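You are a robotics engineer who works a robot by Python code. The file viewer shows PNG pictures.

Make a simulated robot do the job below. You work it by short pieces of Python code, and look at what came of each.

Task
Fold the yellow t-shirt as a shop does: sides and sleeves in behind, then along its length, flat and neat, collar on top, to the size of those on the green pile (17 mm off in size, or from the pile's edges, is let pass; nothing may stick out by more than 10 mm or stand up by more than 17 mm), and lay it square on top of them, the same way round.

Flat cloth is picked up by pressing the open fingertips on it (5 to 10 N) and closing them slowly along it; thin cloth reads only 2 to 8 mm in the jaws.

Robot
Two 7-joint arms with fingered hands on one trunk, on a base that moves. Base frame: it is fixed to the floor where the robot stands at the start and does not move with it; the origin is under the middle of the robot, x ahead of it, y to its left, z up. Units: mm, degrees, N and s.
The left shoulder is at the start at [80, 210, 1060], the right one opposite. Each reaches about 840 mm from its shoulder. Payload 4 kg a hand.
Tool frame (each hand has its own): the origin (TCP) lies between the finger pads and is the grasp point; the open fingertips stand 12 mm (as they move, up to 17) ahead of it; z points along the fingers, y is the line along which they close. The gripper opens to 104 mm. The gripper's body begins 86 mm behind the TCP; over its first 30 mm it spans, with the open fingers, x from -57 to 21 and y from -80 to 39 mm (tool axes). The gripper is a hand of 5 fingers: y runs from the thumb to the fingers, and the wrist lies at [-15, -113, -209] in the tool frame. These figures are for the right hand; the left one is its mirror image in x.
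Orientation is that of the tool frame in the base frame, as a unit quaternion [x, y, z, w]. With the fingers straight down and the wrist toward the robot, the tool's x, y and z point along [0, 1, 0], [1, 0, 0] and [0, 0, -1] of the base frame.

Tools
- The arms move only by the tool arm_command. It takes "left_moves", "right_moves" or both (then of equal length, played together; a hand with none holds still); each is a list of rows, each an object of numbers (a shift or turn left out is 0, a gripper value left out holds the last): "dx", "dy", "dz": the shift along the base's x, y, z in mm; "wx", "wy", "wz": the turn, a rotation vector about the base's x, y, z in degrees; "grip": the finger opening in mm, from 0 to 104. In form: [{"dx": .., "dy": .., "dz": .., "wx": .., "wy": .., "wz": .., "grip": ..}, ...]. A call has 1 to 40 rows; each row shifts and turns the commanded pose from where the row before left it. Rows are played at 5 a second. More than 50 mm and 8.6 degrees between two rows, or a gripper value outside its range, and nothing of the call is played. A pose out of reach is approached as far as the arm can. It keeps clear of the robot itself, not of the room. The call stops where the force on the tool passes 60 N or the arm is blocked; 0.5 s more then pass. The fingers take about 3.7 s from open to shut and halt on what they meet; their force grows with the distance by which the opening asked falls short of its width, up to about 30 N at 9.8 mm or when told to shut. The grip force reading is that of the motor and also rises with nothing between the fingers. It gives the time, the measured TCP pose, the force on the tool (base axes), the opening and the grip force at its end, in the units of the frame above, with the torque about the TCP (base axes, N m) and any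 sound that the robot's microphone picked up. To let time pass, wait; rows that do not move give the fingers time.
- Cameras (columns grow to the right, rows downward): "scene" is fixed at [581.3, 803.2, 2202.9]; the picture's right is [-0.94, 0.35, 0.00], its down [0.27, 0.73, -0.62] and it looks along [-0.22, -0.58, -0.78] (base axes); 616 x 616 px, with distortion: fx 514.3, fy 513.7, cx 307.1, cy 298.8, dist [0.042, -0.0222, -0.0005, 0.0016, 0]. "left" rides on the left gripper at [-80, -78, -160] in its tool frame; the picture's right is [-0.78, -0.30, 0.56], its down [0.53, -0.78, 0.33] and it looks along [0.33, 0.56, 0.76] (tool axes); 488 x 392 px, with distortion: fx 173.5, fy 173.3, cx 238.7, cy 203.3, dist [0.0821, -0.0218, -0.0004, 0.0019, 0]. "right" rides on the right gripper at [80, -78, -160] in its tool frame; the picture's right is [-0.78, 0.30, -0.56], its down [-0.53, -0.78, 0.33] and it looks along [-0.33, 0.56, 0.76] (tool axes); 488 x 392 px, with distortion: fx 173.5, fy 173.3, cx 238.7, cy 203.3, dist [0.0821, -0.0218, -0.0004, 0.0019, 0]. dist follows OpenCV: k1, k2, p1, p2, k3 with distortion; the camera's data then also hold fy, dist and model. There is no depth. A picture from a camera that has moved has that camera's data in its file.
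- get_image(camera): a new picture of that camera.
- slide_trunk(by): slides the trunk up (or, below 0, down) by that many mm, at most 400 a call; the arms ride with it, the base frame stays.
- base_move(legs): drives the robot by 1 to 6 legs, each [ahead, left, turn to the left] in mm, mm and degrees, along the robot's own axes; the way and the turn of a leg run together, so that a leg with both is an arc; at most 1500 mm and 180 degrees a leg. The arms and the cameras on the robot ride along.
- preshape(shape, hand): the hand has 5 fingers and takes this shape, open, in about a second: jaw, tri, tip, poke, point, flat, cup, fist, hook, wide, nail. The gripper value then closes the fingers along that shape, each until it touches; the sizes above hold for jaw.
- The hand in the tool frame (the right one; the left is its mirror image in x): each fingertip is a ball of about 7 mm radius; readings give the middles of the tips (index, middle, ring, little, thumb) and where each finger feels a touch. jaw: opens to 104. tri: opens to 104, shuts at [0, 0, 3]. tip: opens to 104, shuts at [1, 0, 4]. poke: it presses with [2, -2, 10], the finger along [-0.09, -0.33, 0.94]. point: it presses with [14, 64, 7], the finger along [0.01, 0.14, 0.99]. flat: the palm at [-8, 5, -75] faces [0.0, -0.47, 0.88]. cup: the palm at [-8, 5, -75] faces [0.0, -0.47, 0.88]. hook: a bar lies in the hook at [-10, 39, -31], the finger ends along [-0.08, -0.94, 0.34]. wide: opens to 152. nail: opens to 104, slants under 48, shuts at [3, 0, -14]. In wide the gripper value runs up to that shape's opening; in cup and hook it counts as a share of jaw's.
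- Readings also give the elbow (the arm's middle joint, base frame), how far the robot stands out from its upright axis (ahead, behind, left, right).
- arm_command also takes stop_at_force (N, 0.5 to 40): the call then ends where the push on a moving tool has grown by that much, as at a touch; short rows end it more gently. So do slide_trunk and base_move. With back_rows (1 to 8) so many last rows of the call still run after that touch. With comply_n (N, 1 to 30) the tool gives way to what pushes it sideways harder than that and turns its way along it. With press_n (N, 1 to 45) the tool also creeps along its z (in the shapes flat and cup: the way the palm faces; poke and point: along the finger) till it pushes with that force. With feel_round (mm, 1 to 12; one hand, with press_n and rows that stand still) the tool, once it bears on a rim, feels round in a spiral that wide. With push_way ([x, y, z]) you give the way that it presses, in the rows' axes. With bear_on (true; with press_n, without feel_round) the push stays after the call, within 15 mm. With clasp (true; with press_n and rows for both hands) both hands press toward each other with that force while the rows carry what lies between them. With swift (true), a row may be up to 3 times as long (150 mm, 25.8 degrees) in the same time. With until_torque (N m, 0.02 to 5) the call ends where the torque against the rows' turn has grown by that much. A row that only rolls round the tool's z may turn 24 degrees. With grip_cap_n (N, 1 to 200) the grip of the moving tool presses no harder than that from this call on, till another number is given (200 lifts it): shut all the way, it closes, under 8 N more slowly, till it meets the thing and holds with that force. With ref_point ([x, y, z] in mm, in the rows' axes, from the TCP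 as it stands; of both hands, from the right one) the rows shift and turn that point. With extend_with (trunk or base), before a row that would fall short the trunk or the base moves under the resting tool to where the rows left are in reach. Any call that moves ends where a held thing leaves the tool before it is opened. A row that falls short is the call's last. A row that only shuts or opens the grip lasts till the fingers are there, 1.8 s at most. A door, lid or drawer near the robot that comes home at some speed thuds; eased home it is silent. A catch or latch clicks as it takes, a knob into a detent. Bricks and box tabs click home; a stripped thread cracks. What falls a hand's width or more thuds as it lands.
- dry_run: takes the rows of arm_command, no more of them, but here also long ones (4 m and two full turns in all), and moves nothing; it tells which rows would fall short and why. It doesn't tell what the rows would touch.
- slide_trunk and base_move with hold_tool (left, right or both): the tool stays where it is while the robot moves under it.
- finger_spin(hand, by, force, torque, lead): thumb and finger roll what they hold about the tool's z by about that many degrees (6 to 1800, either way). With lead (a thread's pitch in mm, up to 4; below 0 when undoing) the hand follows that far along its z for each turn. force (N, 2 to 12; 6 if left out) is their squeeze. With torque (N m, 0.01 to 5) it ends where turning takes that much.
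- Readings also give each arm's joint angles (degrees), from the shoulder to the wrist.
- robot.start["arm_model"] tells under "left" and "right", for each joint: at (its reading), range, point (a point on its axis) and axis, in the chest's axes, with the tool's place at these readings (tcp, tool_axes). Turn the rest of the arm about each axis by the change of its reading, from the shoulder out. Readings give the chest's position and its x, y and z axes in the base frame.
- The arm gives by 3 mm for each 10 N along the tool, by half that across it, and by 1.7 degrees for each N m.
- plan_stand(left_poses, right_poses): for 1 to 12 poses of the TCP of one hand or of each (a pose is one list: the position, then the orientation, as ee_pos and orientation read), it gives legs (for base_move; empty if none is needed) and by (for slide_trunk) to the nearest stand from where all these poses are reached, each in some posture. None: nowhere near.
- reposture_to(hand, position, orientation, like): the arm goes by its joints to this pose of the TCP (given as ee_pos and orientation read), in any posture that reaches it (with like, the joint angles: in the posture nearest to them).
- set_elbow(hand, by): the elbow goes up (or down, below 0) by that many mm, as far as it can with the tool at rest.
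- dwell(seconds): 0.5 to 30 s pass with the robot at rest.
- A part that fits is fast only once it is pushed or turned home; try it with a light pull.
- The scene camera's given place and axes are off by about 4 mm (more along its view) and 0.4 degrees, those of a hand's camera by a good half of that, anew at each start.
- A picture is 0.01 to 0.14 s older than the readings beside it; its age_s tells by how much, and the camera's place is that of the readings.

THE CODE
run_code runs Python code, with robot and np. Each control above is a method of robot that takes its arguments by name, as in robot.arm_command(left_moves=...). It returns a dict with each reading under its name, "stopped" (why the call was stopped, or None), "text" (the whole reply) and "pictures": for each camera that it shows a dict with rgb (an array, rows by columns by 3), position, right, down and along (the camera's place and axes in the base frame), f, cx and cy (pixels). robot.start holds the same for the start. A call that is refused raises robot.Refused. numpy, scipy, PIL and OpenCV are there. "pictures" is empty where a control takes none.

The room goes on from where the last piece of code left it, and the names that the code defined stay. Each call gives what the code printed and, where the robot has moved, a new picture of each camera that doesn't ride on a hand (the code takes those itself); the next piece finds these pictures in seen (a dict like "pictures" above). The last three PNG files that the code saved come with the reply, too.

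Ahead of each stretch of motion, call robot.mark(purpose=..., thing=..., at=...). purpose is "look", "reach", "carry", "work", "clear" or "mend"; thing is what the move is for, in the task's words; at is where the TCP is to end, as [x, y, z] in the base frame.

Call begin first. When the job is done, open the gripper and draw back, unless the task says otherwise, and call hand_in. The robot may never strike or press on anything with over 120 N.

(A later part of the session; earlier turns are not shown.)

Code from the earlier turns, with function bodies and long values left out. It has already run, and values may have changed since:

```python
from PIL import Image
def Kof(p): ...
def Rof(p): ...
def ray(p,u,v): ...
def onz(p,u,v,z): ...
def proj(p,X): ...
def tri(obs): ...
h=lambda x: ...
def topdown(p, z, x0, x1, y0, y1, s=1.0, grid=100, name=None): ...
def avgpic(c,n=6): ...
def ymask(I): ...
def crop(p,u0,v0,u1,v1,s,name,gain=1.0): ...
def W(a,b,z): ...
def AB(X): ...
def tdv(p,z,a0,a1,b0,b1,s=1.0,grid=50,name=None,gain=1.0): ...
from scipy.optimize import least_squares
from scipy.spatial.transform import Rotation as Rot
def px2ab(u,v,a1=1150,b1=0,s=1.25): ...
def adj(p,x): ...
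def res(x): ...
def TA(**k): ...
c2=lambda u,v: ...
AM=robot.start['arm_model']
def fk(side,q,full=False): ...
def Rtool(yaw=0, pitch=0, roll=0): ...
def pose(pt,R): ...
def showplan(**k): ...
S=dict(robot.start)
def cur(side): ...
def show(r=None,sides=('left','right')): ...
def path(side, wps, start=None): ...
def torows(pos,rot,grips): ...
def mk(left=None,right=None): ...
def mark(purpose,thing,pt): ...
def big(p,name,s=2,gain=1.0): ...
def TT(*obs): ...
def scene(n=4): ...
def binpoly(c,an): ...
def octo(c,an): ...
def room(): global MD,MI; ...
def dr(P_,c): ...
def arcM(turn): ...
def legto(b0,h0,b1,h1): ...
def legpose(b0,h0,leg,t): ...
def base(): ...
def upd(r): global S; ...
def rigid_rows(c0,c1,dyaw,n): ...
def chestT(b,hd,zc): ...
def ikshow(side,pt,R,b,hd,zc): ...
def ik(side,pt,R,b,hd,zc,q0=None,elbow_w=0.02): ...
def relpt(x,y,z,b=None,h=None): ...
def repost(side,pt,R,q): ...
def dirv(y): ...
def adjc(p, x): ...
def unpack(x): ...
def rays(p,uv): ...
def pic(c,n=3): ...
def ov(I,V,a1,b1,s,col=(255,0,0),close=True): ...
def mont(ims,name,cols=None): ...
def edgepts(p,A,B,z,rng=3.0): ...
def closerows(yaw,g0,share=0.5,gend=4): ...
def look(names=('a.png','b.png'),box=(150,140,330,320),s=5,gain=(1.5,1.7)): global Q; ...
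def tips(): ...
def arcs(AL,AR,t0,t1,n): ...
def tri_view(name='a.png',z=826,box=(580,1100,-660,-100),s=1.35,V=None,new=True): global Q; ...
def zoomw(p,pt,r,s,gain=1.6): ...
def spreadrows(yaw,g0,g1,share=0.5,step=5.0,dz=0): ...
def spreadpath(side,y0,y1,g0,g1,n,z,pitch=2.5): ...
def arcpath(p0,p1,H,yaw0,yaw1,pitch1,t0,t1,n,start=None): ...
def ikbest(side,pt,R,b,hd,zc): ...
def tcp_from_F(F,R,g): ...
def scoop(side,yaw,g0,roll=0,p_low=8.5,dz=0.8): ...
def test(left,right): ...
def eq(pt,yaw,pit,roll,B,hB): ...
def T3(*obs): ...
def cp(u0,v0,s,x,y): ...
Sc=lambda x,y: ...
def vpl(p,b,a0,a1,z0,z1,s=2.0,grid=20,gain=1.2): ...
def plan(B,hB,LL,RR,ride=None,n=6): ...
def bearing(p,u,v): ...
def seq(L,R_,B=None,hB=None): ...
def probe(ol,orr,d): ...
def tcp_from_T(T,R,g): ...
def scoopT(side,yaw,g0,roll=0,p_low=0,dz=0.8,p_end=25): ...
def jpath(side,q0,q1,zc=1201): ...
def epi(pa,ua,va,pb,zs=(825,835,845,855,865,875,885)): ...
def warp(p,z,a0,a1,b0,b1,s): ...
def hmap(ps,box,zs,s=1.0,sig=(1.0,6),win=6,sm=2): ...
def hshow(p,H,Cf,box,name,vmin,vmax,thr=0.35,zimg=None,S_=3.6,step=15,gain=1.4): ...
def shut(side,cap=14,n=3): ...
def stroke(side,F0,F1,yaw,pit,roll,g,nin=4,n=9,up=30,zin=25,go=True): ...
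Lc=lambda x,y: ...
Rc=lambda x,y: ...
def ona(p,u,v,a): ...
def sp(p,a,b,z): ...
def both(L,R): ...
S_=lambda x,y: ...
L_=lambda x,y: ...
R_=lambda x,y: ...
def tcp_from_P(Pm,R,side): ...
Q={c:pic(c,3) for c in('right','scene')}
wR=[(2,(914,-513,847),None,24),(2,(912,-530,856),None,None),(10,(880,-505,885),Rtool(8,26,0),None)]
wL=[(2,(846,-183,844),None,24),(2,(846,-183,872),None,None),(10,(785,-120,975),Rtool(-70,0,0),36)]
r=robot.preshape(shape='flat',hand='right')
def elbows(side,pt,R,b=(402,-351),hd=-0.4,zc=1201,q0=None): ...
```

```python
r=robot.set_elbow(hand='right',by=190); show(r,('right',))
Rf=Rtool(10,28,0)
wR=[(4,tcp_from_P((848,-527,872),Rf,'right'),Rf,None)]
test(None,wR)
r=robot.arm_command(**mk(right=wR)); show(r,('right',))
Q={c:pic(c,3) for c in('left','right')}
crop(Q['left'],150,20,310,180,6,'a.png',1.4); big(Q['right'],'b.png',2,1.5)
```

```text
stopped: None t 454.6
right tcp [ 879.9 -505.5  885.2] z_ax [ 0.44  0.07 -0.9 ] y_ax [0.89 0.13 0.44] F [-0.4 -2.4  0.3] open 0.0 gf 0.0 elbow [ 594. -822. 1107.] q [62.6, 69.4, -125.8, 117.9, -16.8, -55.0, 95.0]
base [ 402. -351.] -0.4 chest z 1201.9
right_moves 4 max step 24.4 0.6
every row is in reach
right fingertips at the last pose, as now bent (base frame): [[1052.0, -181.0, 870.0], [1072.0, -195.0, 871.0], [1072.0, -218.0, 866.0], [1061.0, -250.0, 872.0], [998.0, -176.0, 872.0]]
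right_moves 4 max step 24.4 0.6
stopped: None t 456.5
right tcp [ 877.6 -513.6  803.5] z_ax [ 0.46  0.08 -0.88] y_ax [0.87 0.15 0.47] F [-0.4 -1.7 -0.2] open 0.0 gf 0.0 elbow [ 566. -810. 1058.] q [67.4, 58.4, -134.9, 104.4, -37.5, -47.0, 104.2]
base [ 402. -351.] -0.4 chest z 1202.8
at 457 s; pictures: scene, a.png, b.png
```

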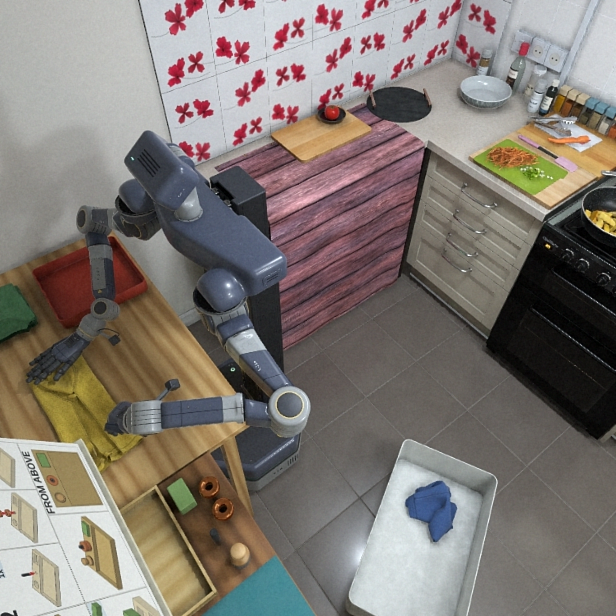

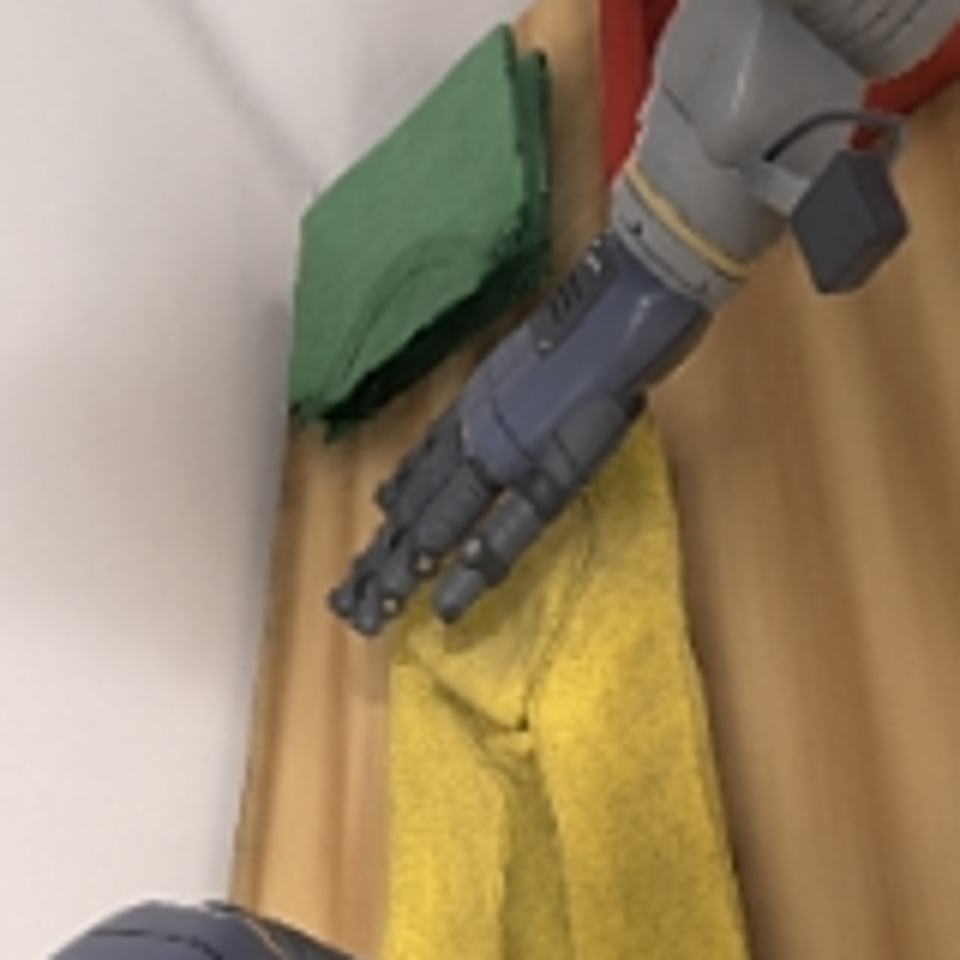

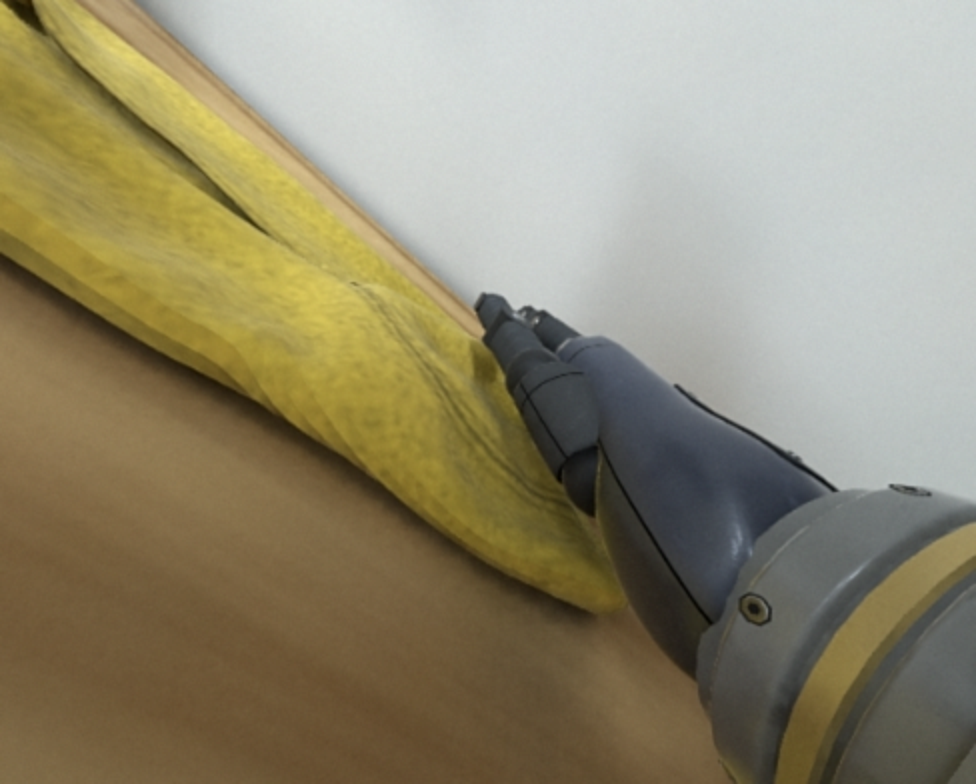

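```python
mark('work','yellow t-shirt',tcp_from_P((848,-527,835),Rf,'right'))
r=robot.arm_command(right_moves=[dict(dz=-5.)]*9,stop_at_force=12); show(r,('right',)); print(r['text'][:1500])
Q={c:pic(c,3) for c in('left','right')}
crop(Q['left'],150,20,310,180,6,'a.png',1.4); big(Q['right'],'b.png',2,1.5)
```

```text
stopped: stopped in row 9 (right hand): the force on the tool changed by as much as was asked; the commanded pose now lies on the row's line, as far along as the tool got t 459.1
right tcp [ 877.7 -513.9  767.4] z_ax [ 0.47  0.08 -0.88] y_ax [0.87 0.15 0.48] F [ 1.4 -1.6  3.8] open 96.1 gf 0.1 elbow [ 561. -799. 1037.] q [67.7, 53.8, -136.8, 97.5, -45.0, -45.0, 109.2]
base [ 402. -351.] -0.4 chest z 1201.7
time: 459.1
left_ee_pos: [784.9, 123.1, 974.7]
left_orientation: [0.946, 0.323, 0.001, 0.001]
left_wrist_force: [-0.2, 0.9, -0.8]
left_moment: [-0.01, -0.09, -0.12]
left_opening: 36.0
left_finger_force: 0.0
left_shape: jaw
left_fingertips: [[-5.9, 25.7, 3.3], [10.8, 25.3, 3.8], [28.1, 26.6, 0.1], [43.3, 27.8, -13.4], [0.0, -26.4, 3.4]]
left_joint angles: [81.4, 81.6, -88.1, 110.8, 108.0, -66.9, -45.0]
left_elbow: [437.0, 301.0, 1157.0]
right_ee_pos: [992.0, -224.5, 767.4]
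right_orientation: [0.506, 0.827, 0.209, 0.13]
right_wrist_force: [1.8, -1.1, 3.8]
right_moment: [0.34, 0.3, 0.52]
right_opening: 96.1
right_finger_force: 0.1
right_shape: flat
right_fingertips: [[11.5, 96.5, -25.0], [-11.5, 106.2, -18.3], [-32.5, 95.5, -23.1], [-55.4, 77.1, -37.1], [40.0, 56.7, -46.7]]
right_joint angles: [67.7, 53.8, -136.8, 97.5, -45.0, -45.0, 109.2]
right_elbow: [776.0, -592.0, 1037.0]
right joints allow a turn about the tool's z of: [70.0, -40.0]
trunk travel left (down, up): [-577.0, 263.0]
robot x, y, heading: [489.0, -212.7, 17.2]
stands out: [570.0, 270.0, 580.0, 520.0]
chest position: [488.9, -212.4, 1201.7]
chest axes: [[0.9547, 0.2975, -0.0014], [-0.2975, 0.9547, -0.0004], [0.0012, 0.0008, 1.0]]
stopped in row 9 (right hand): the force on the tool changed by as much as was asked; the commanded pose now lies on the row's line, as far along as the tool got
at 459 s; pictures: scene, a.png, b.png
```

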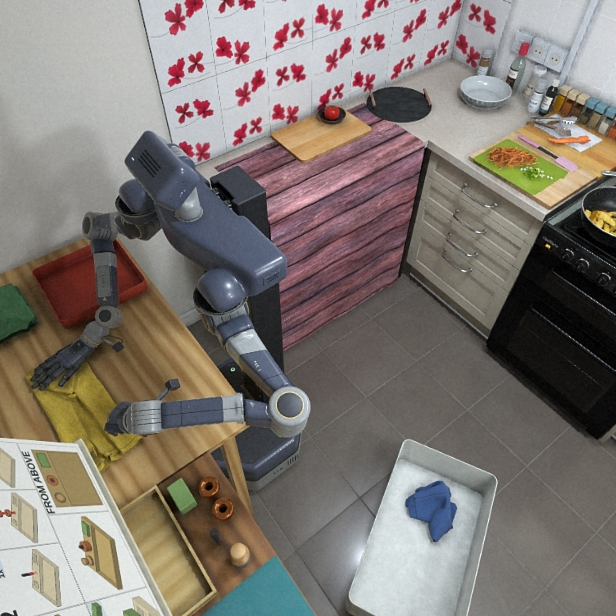

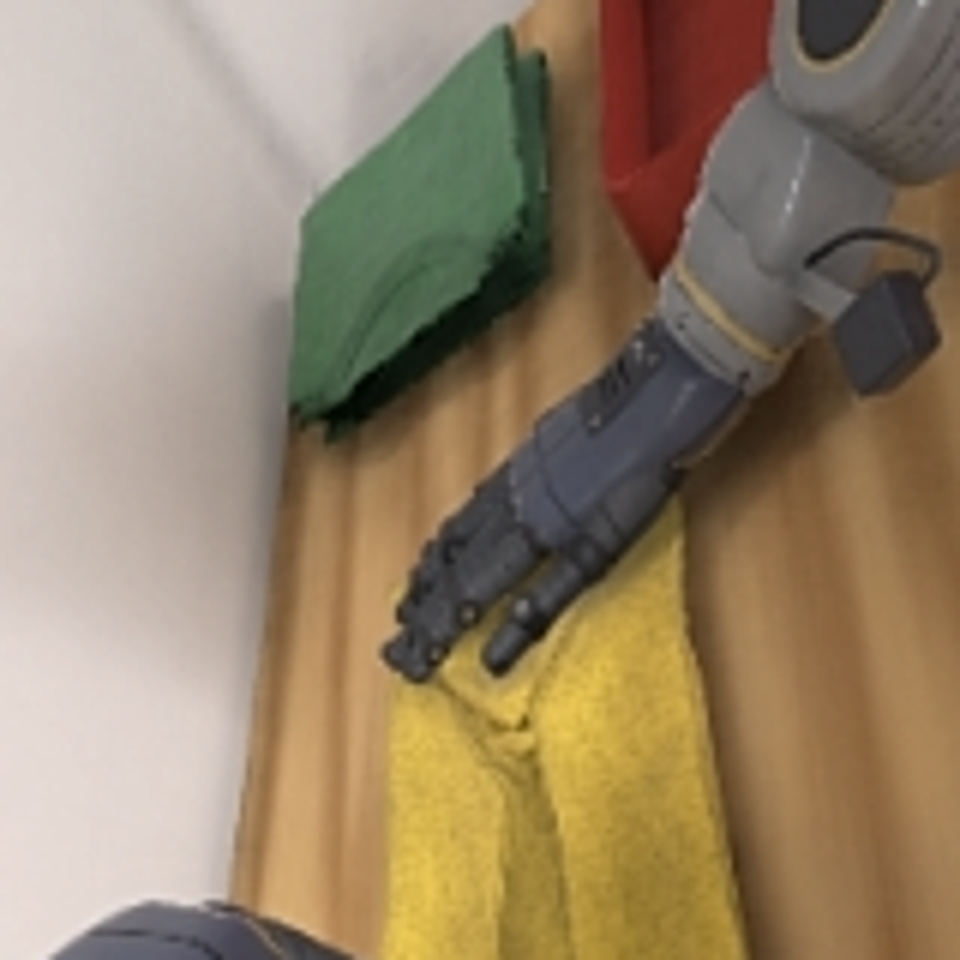

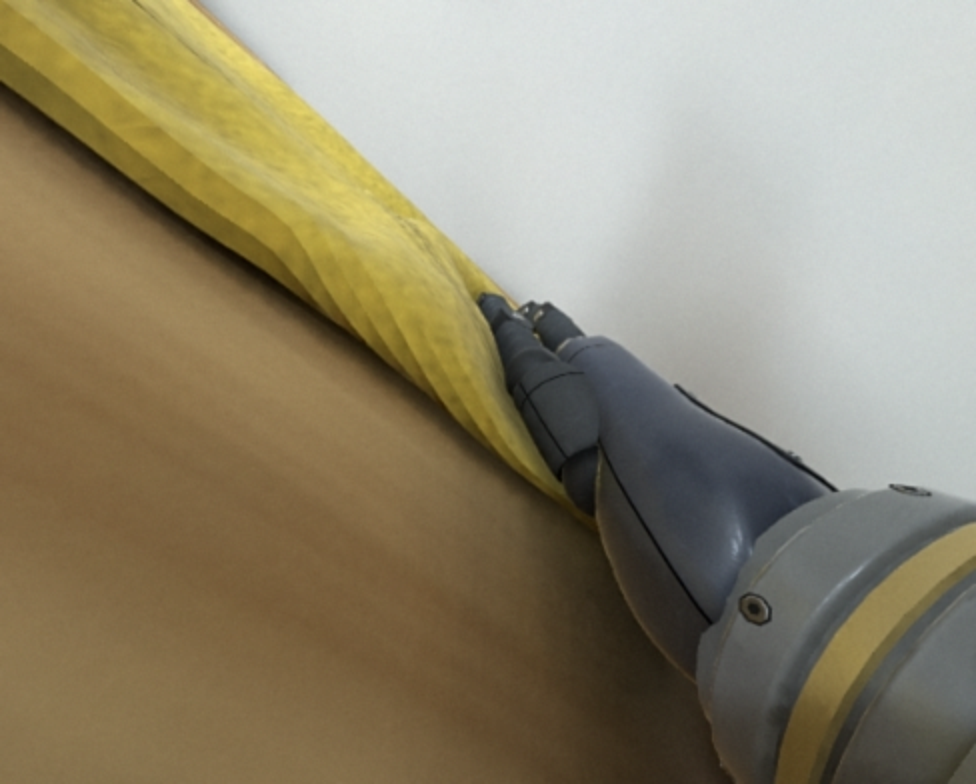

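```python
import inspect
print(cur('left'), cur('right'))
tri_view('tv.png',826)
```

```text
(array([ 785.3810887 , -119.99235604,  974.7       ]), array([[ 0.79118276,  0.61157452,  0.00253991],
       [ 0.61157852, -0.79118276, -0.00124694],
       [ 0.00124694,  0.00253991, -0.999996  ]])) (array([ 877.68310198, -513.94223654,  767.4       ]), array([[-0.45442588,  0.78215694,  0.42629524],
       [ 0.89077764,  0.40089311,  0.21400915],
       [-0.00351008,  0.47698557, -0.87890412]]))
at 460 s; pictures: tv.png
```

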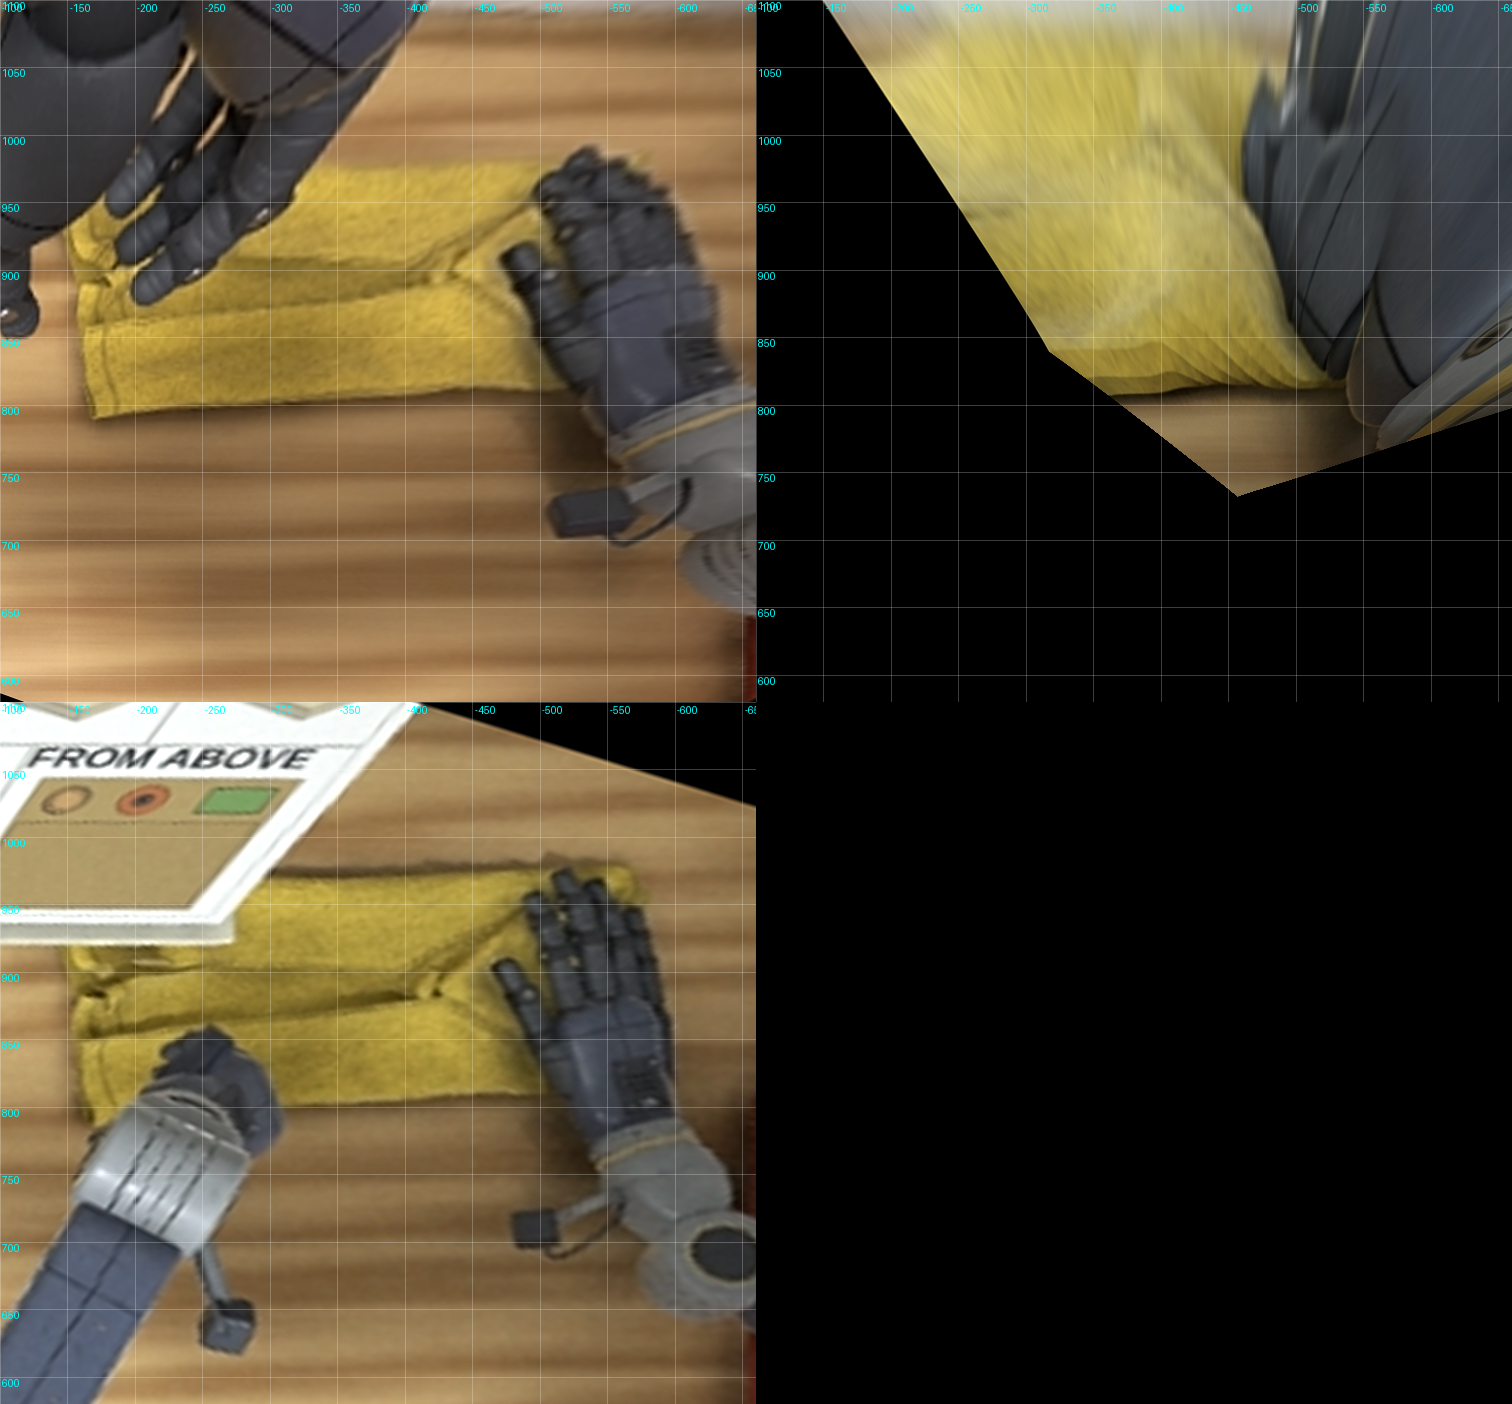

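```python
Image.fromarray(Q['scene']['rgb']).resize((1232,1232),Image.LANCZOS).save('sc.png')
mont([Image.fromarray(Q['left']['rgb']).resize((976,784),Image.LANCZOS),Image.fromarray(Q['right']['rgb']).resize((976,784),Image.LANCZOS)],'hc.png',2)
```

```text
at 460 s; pictures: sc.png, hc.png
```

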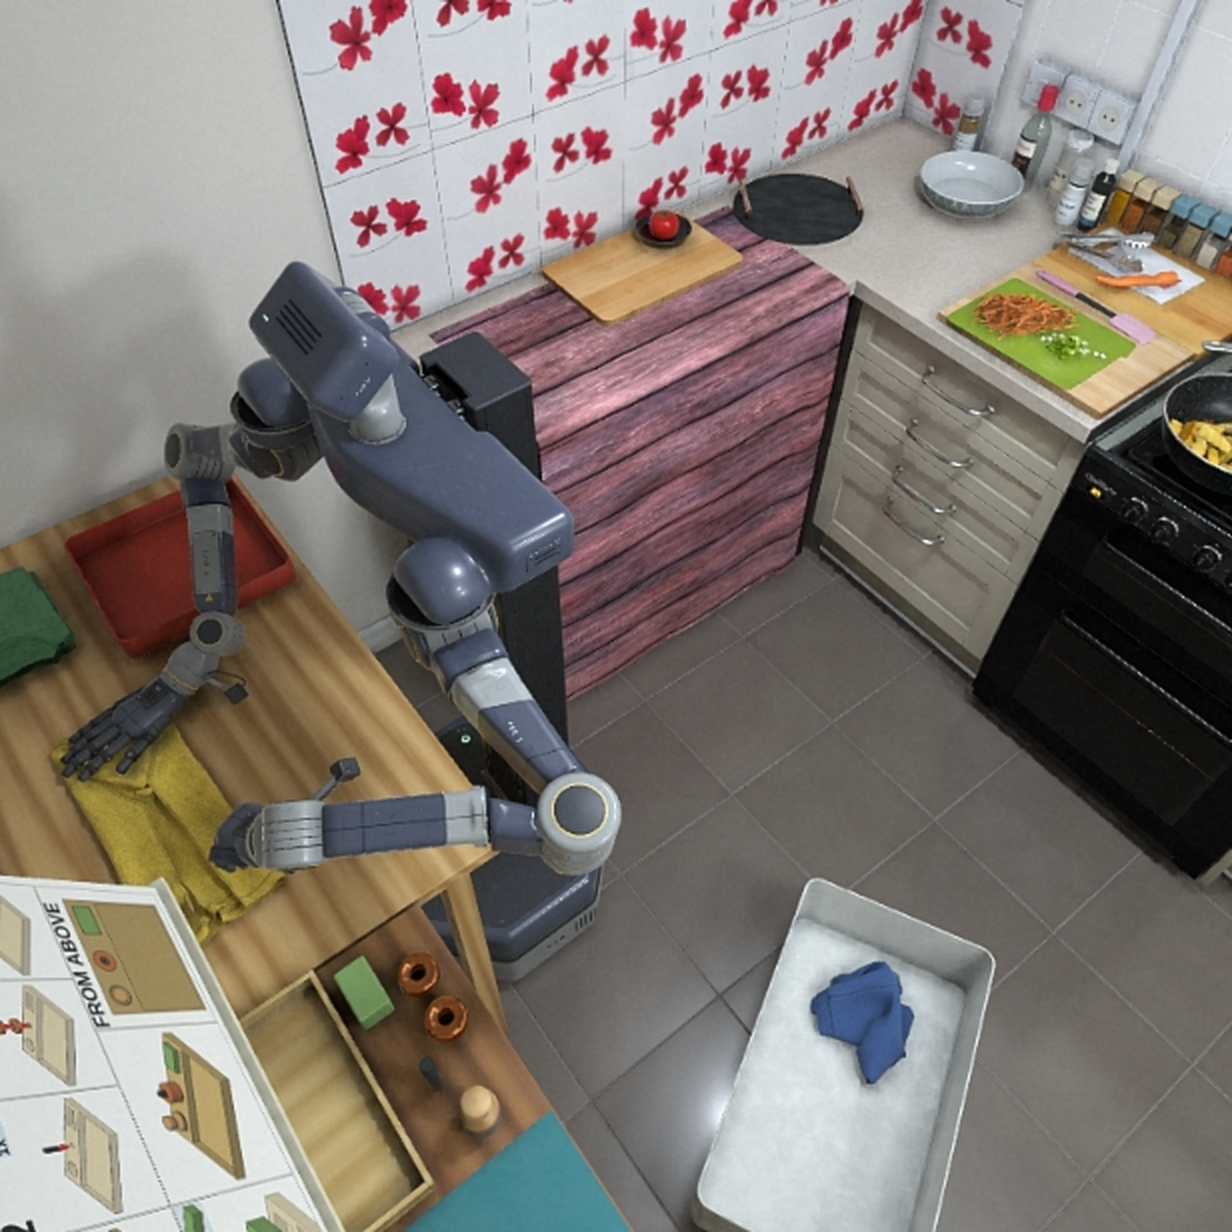

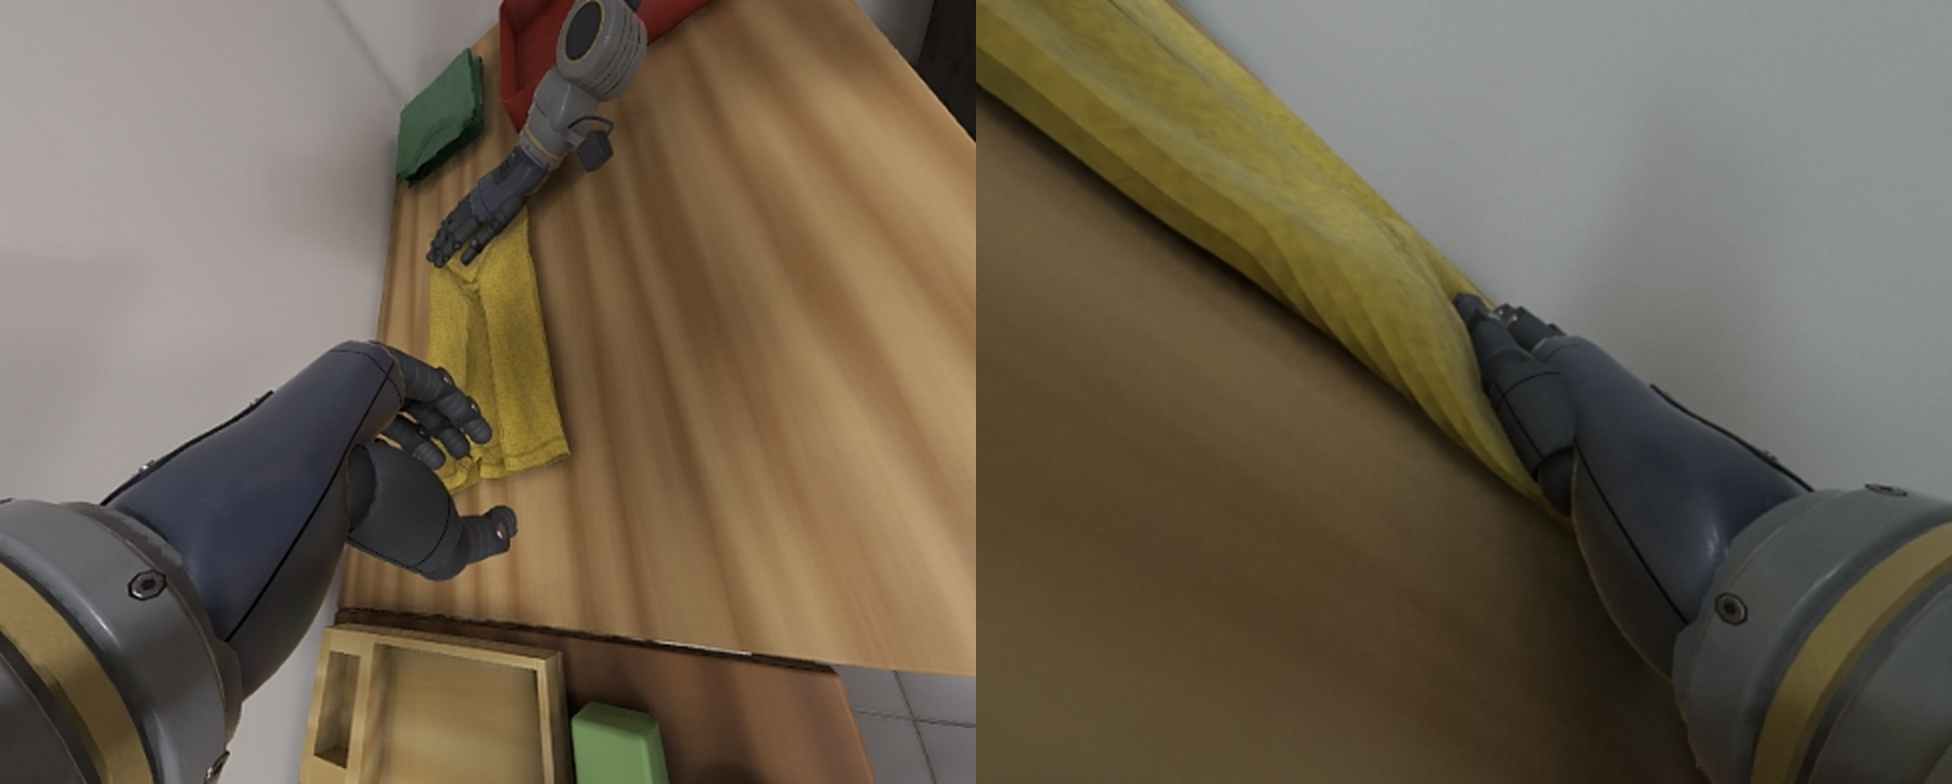

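```python
def pat(a,b,yaw,z=835,zh=868,n=(2,3,2,2)):
    R=Rtool(yaw,28,0); return R,tcp_from_P((a,b,z),R,'right'),tcp_from_P((a,b,zh),R,'right')
def patseq(lst,side='right',zh=868):
    p,R=cur(side); w=[]
    for (a,b,yaw,z) in lst:
        R1=Rtool(yaw,28,0); lo=tcp_from_P((a,b,z),R1,side); hi=tcp_from_P((a,b,zh),R1,side)
        up=p.copy(); up[2]=hi[2]-4; up[:2]+=0.05*(hi[:2]-p[:2])
        h2=hi.copy(); h2[2]-=4; h2[:2]-=0.03*(hi[:2]-p[:2])
        w+=[(2,up,R),(3,h2,R1),(3,lo,R1),(2,lo,R1)]
        p,R=lo,R1
    return w
w=patseq([(842,-455,12,835),(838,-383,15,834)])
test(None,w)
mark('work','yellow t-shirt (press the side folds flat)',w[-1][1])
r=robot.arm_command(**mk(right=w)); show(r,('right',))
tri_view('tv.png',826)
mont([Image.fromarray(Q['left']['rgb']).resize((976,784),Image.LANCZOS),Image.fromarray(Q['right']['rgb']).resize((976,784),Image.LANCZOS)],'hc.png',2)
```

```text
right_moves 20 max step 31.6 1.0
every row is in reach
right fingertips at the last pose, as now bent (base frame): [[991.0, -38.0, 830.0], [1013.0, -51.0, 831.0], [1017.0, -75.0, 830.0], [1008.0, -107.0, 832.0], [937.0, -38.0, 831.0]]
right_moves 20 max step 31.6 1.0
stopped: None t 464.2
right tcp [ 865.  -366.7  765.1] z_ax [ 0.45  0.12 -0.89] y_ax [0.85 0.23 0.46] F [-0.4 -3.   4.9] open 0.0 gf 0.0 elbow [ 612. -716.  982.] q [44.2, 40.5, -124.6, 92.8, -37.5, -54.9, 96.7]
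base [ 402. -351.] -0.4 chest z 1202.6
at 464 s; pictures: scene, tv.png, hc.png
```

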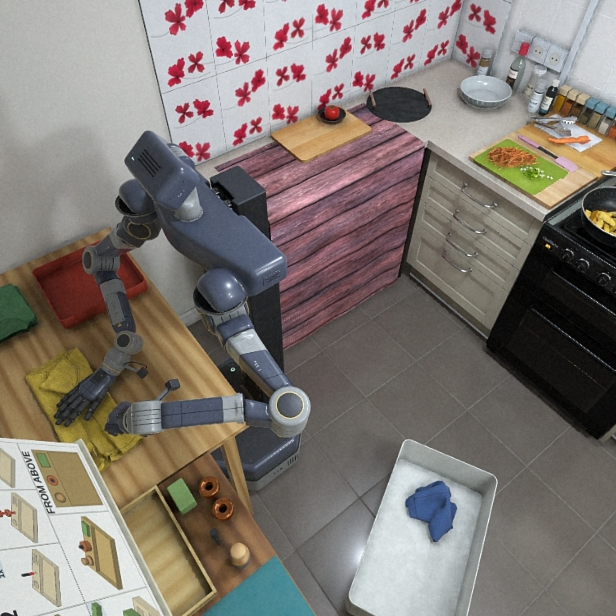

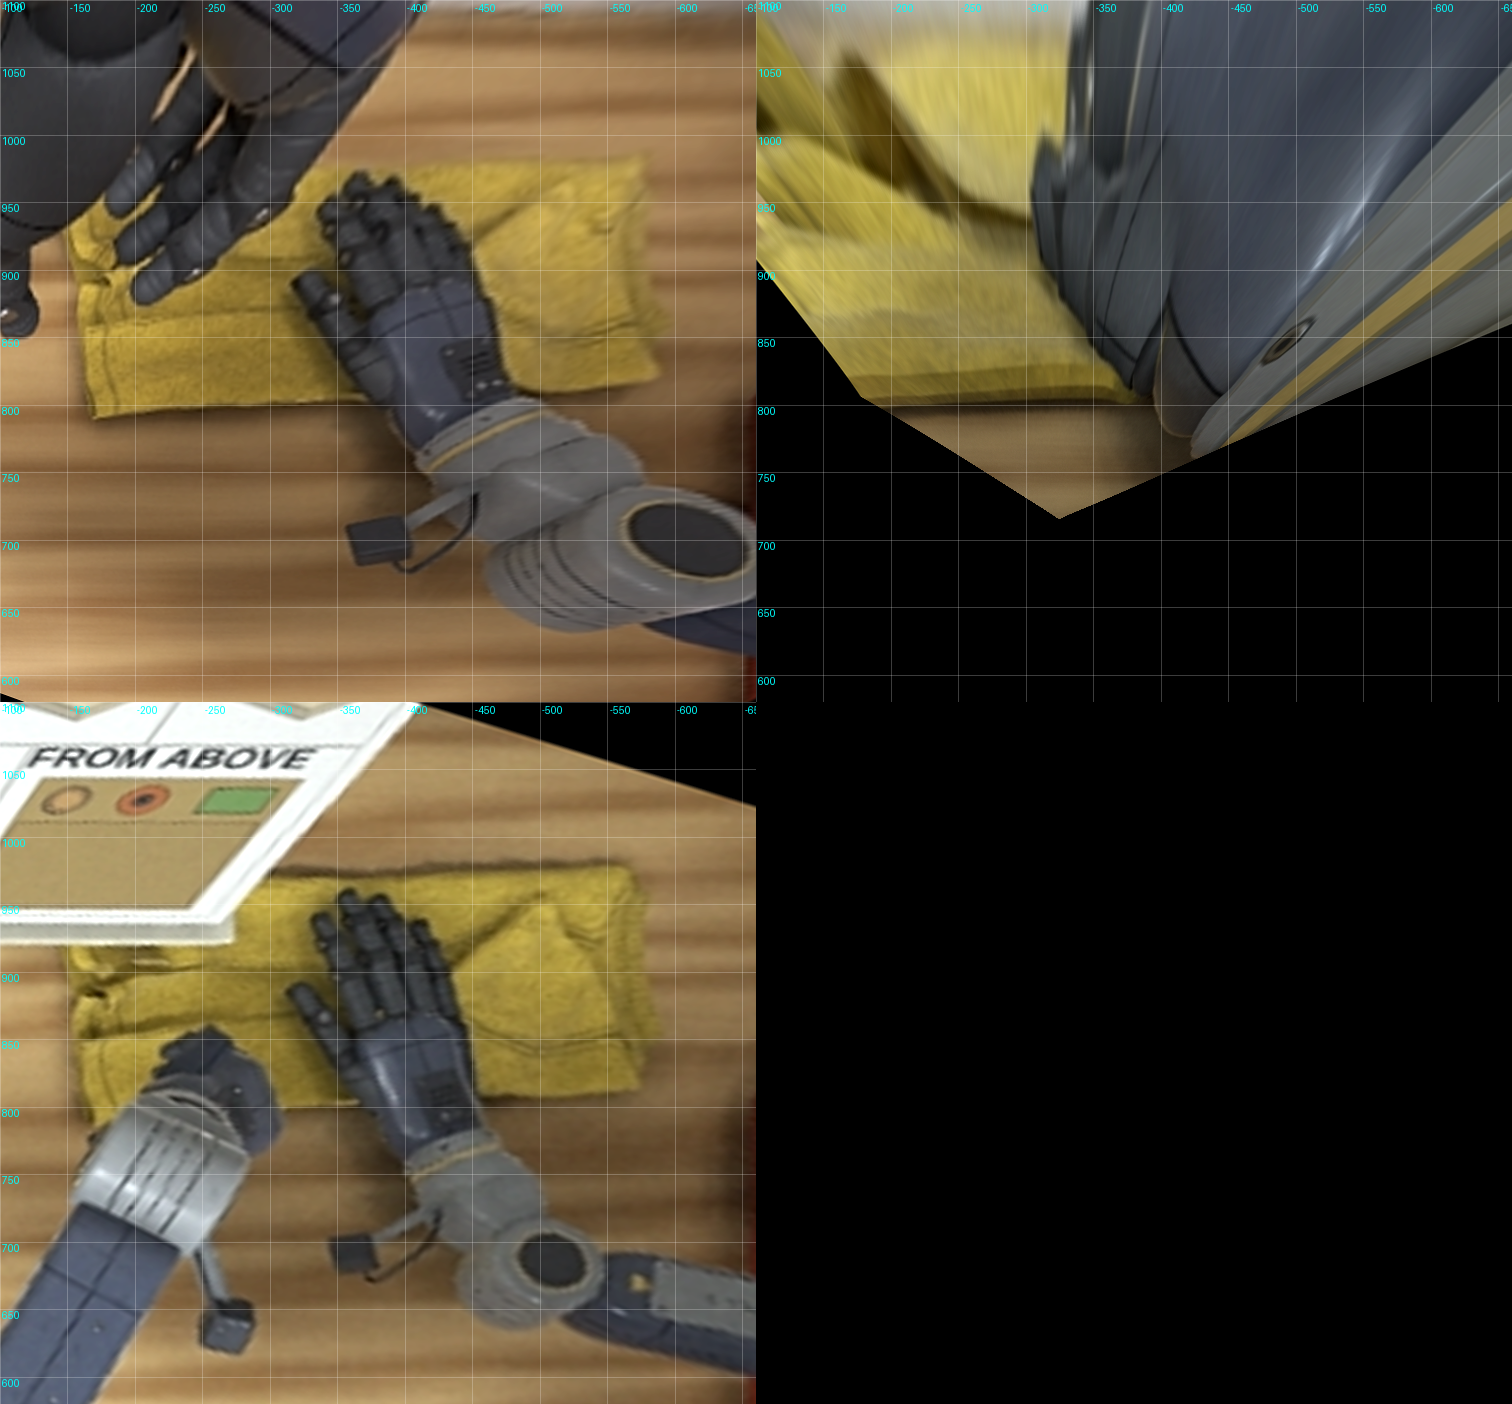

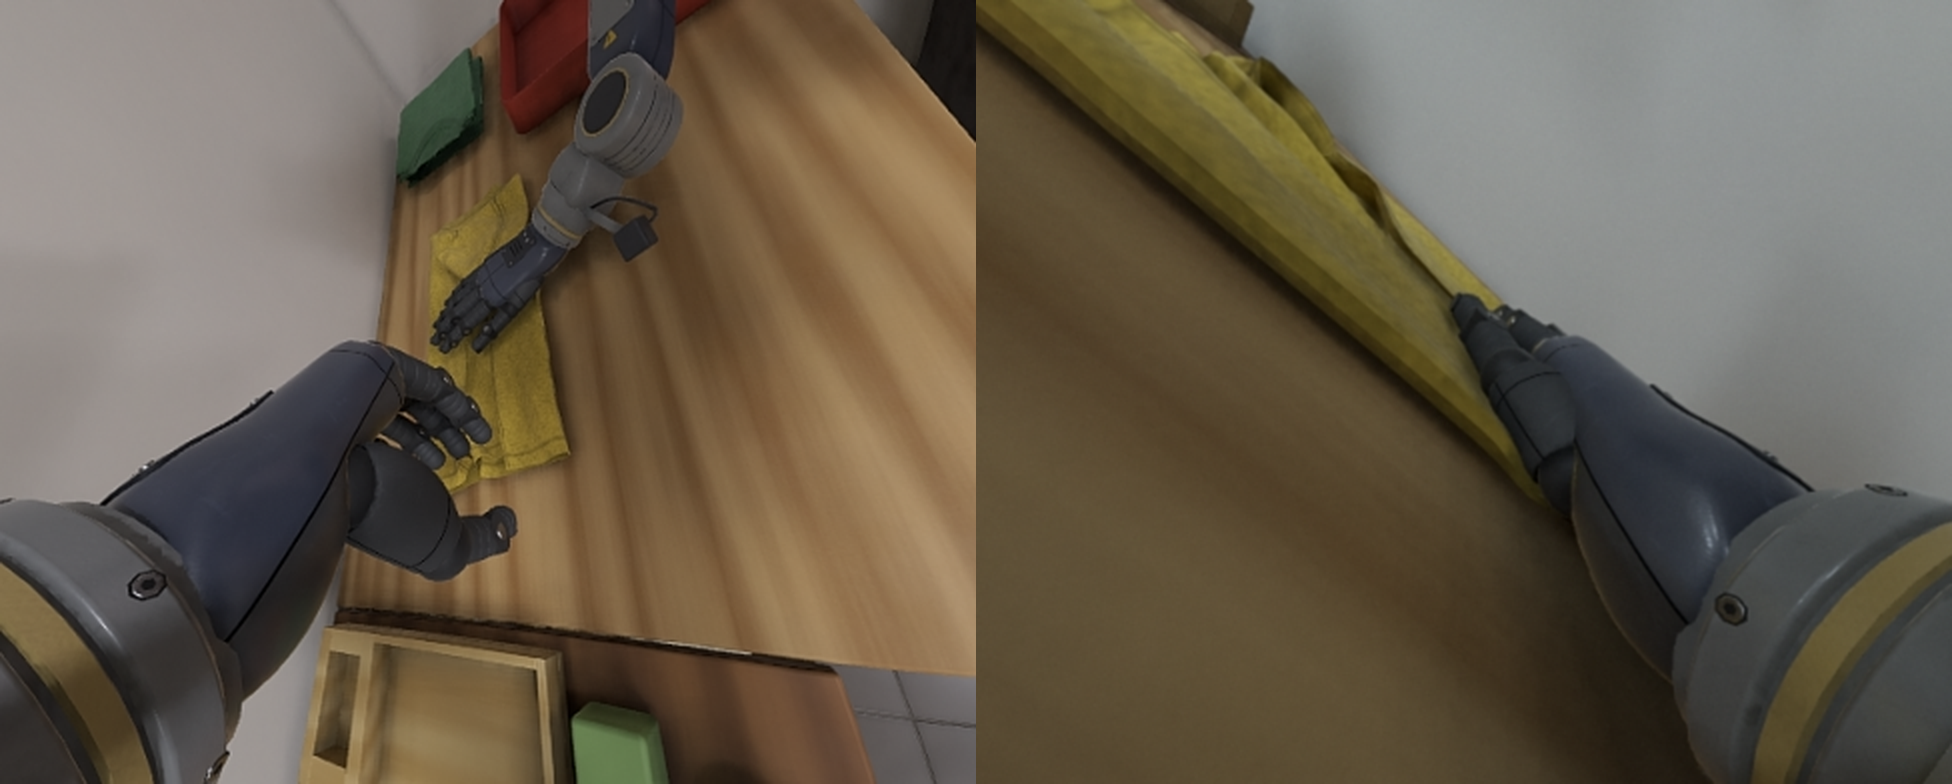

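```python
for (a,b,yaw) in [(832,-300,22),(826,-218,26),(826,-218,35)]:
    R=Rtool(yaw,28,0); print(a,b,yaw); elbows('right',tcp_from_P((a,b,834),R,'right'),R)
print(AM['right']['range'])
```

```text
832 -300 22
  950 [  29.   32. -109.   86.  -38.  -51.   87.] err 0.0 elbow [ 611. -657.  950.]
  1000 [  19.   46. -118.   86.  -30.  -59.  103.] err 0.0 elbow [ 681. -652. 1000.]
  1050 [  10.   57. -127.   86.  -22.  -65.  116.] err 0.0 elbow [ 729. -623. 1050.]
  1100 [  -0.   67. -137.   86.  -13.  -69.  130.] err 0.0 elbow [ 760. -576. 1100.]
  1150 [ -11.   75. -147.   86.   -3.  -71.  144.] err 0.5 elbow [ 769. -519. 1142.]
826 -218 26
  950 [  3.  33. -92.  76. -35. -52.  88.] err 0.0 elbow [ 639. -591.  950.]
  1000 [  -0.   46. -108.   76.  -25.  -59.  102.] err 0.0 elbow [ 700. -579. 1000.]
  1050 [  -7.   58. -120.   76.  -15.  -63.  115.] err 0.0 elbow [ 737. -550. 1050.]
  1100 [ -15.   68. -132.   76.   -5.  -66.  129.] err 0.0 elbow [ 755. -506. 1100.]
  1150 [ -26.   77. -147.   76.    7.  -65.  144.] err 0.0 elbow [ 750. -444. 1150.]
826 -218 35
  950 [ 10.  33. -95.  77. -33. -41.  81.] err 0.0 elbow [ 634. -610.  950.]
  1000 [   6.   46. -109.   77.  -28.  -48.   99.] err 0.0 elbow [ 697. -602. 1000.]
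  1050 [  -1.   58. -121.   77.  -22.  -53.  113.] err 0.0 elbow [ 737. -575. 1050.]
  1100 [  -9.   68. -132.   77.  -14.  -57.  127.] err 0.0 elbow [ 759. -531. 1100.]
  1150 [ -21.   77. -147.   77.   -5.  -60.  144.] err 0.0 elbow [ 759. -468. 1150.]
[[-107.0, 107.0], [-66.0, 124.0], [-147.0, 147.0], [2.0, 147.0], [-164.0, 164.0], [-115.0, 115.0], [-172.0, 172.0]]
at 464 s; pictures: none, as the robot has not moved
```

```python
w=patseq([(836,-300,20,833.5),(828,-222,22,833.5)])
mark('work','yellow t-shirt (press the side folds flat)',w[-1][1])
r=robot.set_elbow(hand='right',by=70); show(r,('right',))
w=patseq([(836,-300,20,833.5),(828,-222,22,833.5)])
test(None,w)
r=robot.arm_command(**mk(right=w)); show(r,('right',))
tri_view('tv.png',826)
mont([Image.fromarray(Q['left']['rgb']).resize((976,784),Image.LANCZOS),Image.fromarray(Q['right']['rgb']).resize((976,784),Image.LANCZOS)],'hc.png',2)
```

```text
stopped: None t 465.3
right tcp [ 865.4 -366.3  765.3] z_ax [ 0.45  0.13 -0.89] y_ax [0.85 0.23 0.46] F [-1.1 -2.1  4.4] open 0.0 gf 0.1 elbow [ 704. -691. 1052.] q [26.6, 57.3, -133.4, 92.9, -27.4, -66.4, 117.5]
base [ 402. -351.] -0.4 chest z 1202.0
right_moves 20 max step 36.2 1.6
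every row is in reach
right fingertips at the last pose, as now bent (base frame): [[925.0, 120.0, 830.0], [947.0, 109.0, 830.0], [952.0, 87.0, 829.0], [948.0, 54.0, 830.0], [870.0, 114.0, 831.0]]
right_moves 20 max step 36.2 1.6
stopped: None t 469.6
right tcp [ 853.4 -202.8  764.8] z_ax [ 0.43  0.18 -0.88] y_ax [0.82 0.33 0.47] F [-0.7 -3.3  5.8] open 0.0 gf 0.2 elbow [ 720. -562. 1021.] q [-4.5, 51.5, -112.6, 75.3, -19.1, -65.9, 109.9]
base [ 402. -351.] -0.4 chest z 1201.6
at 470 s; pictures: scene, tv.png, hc.png
```

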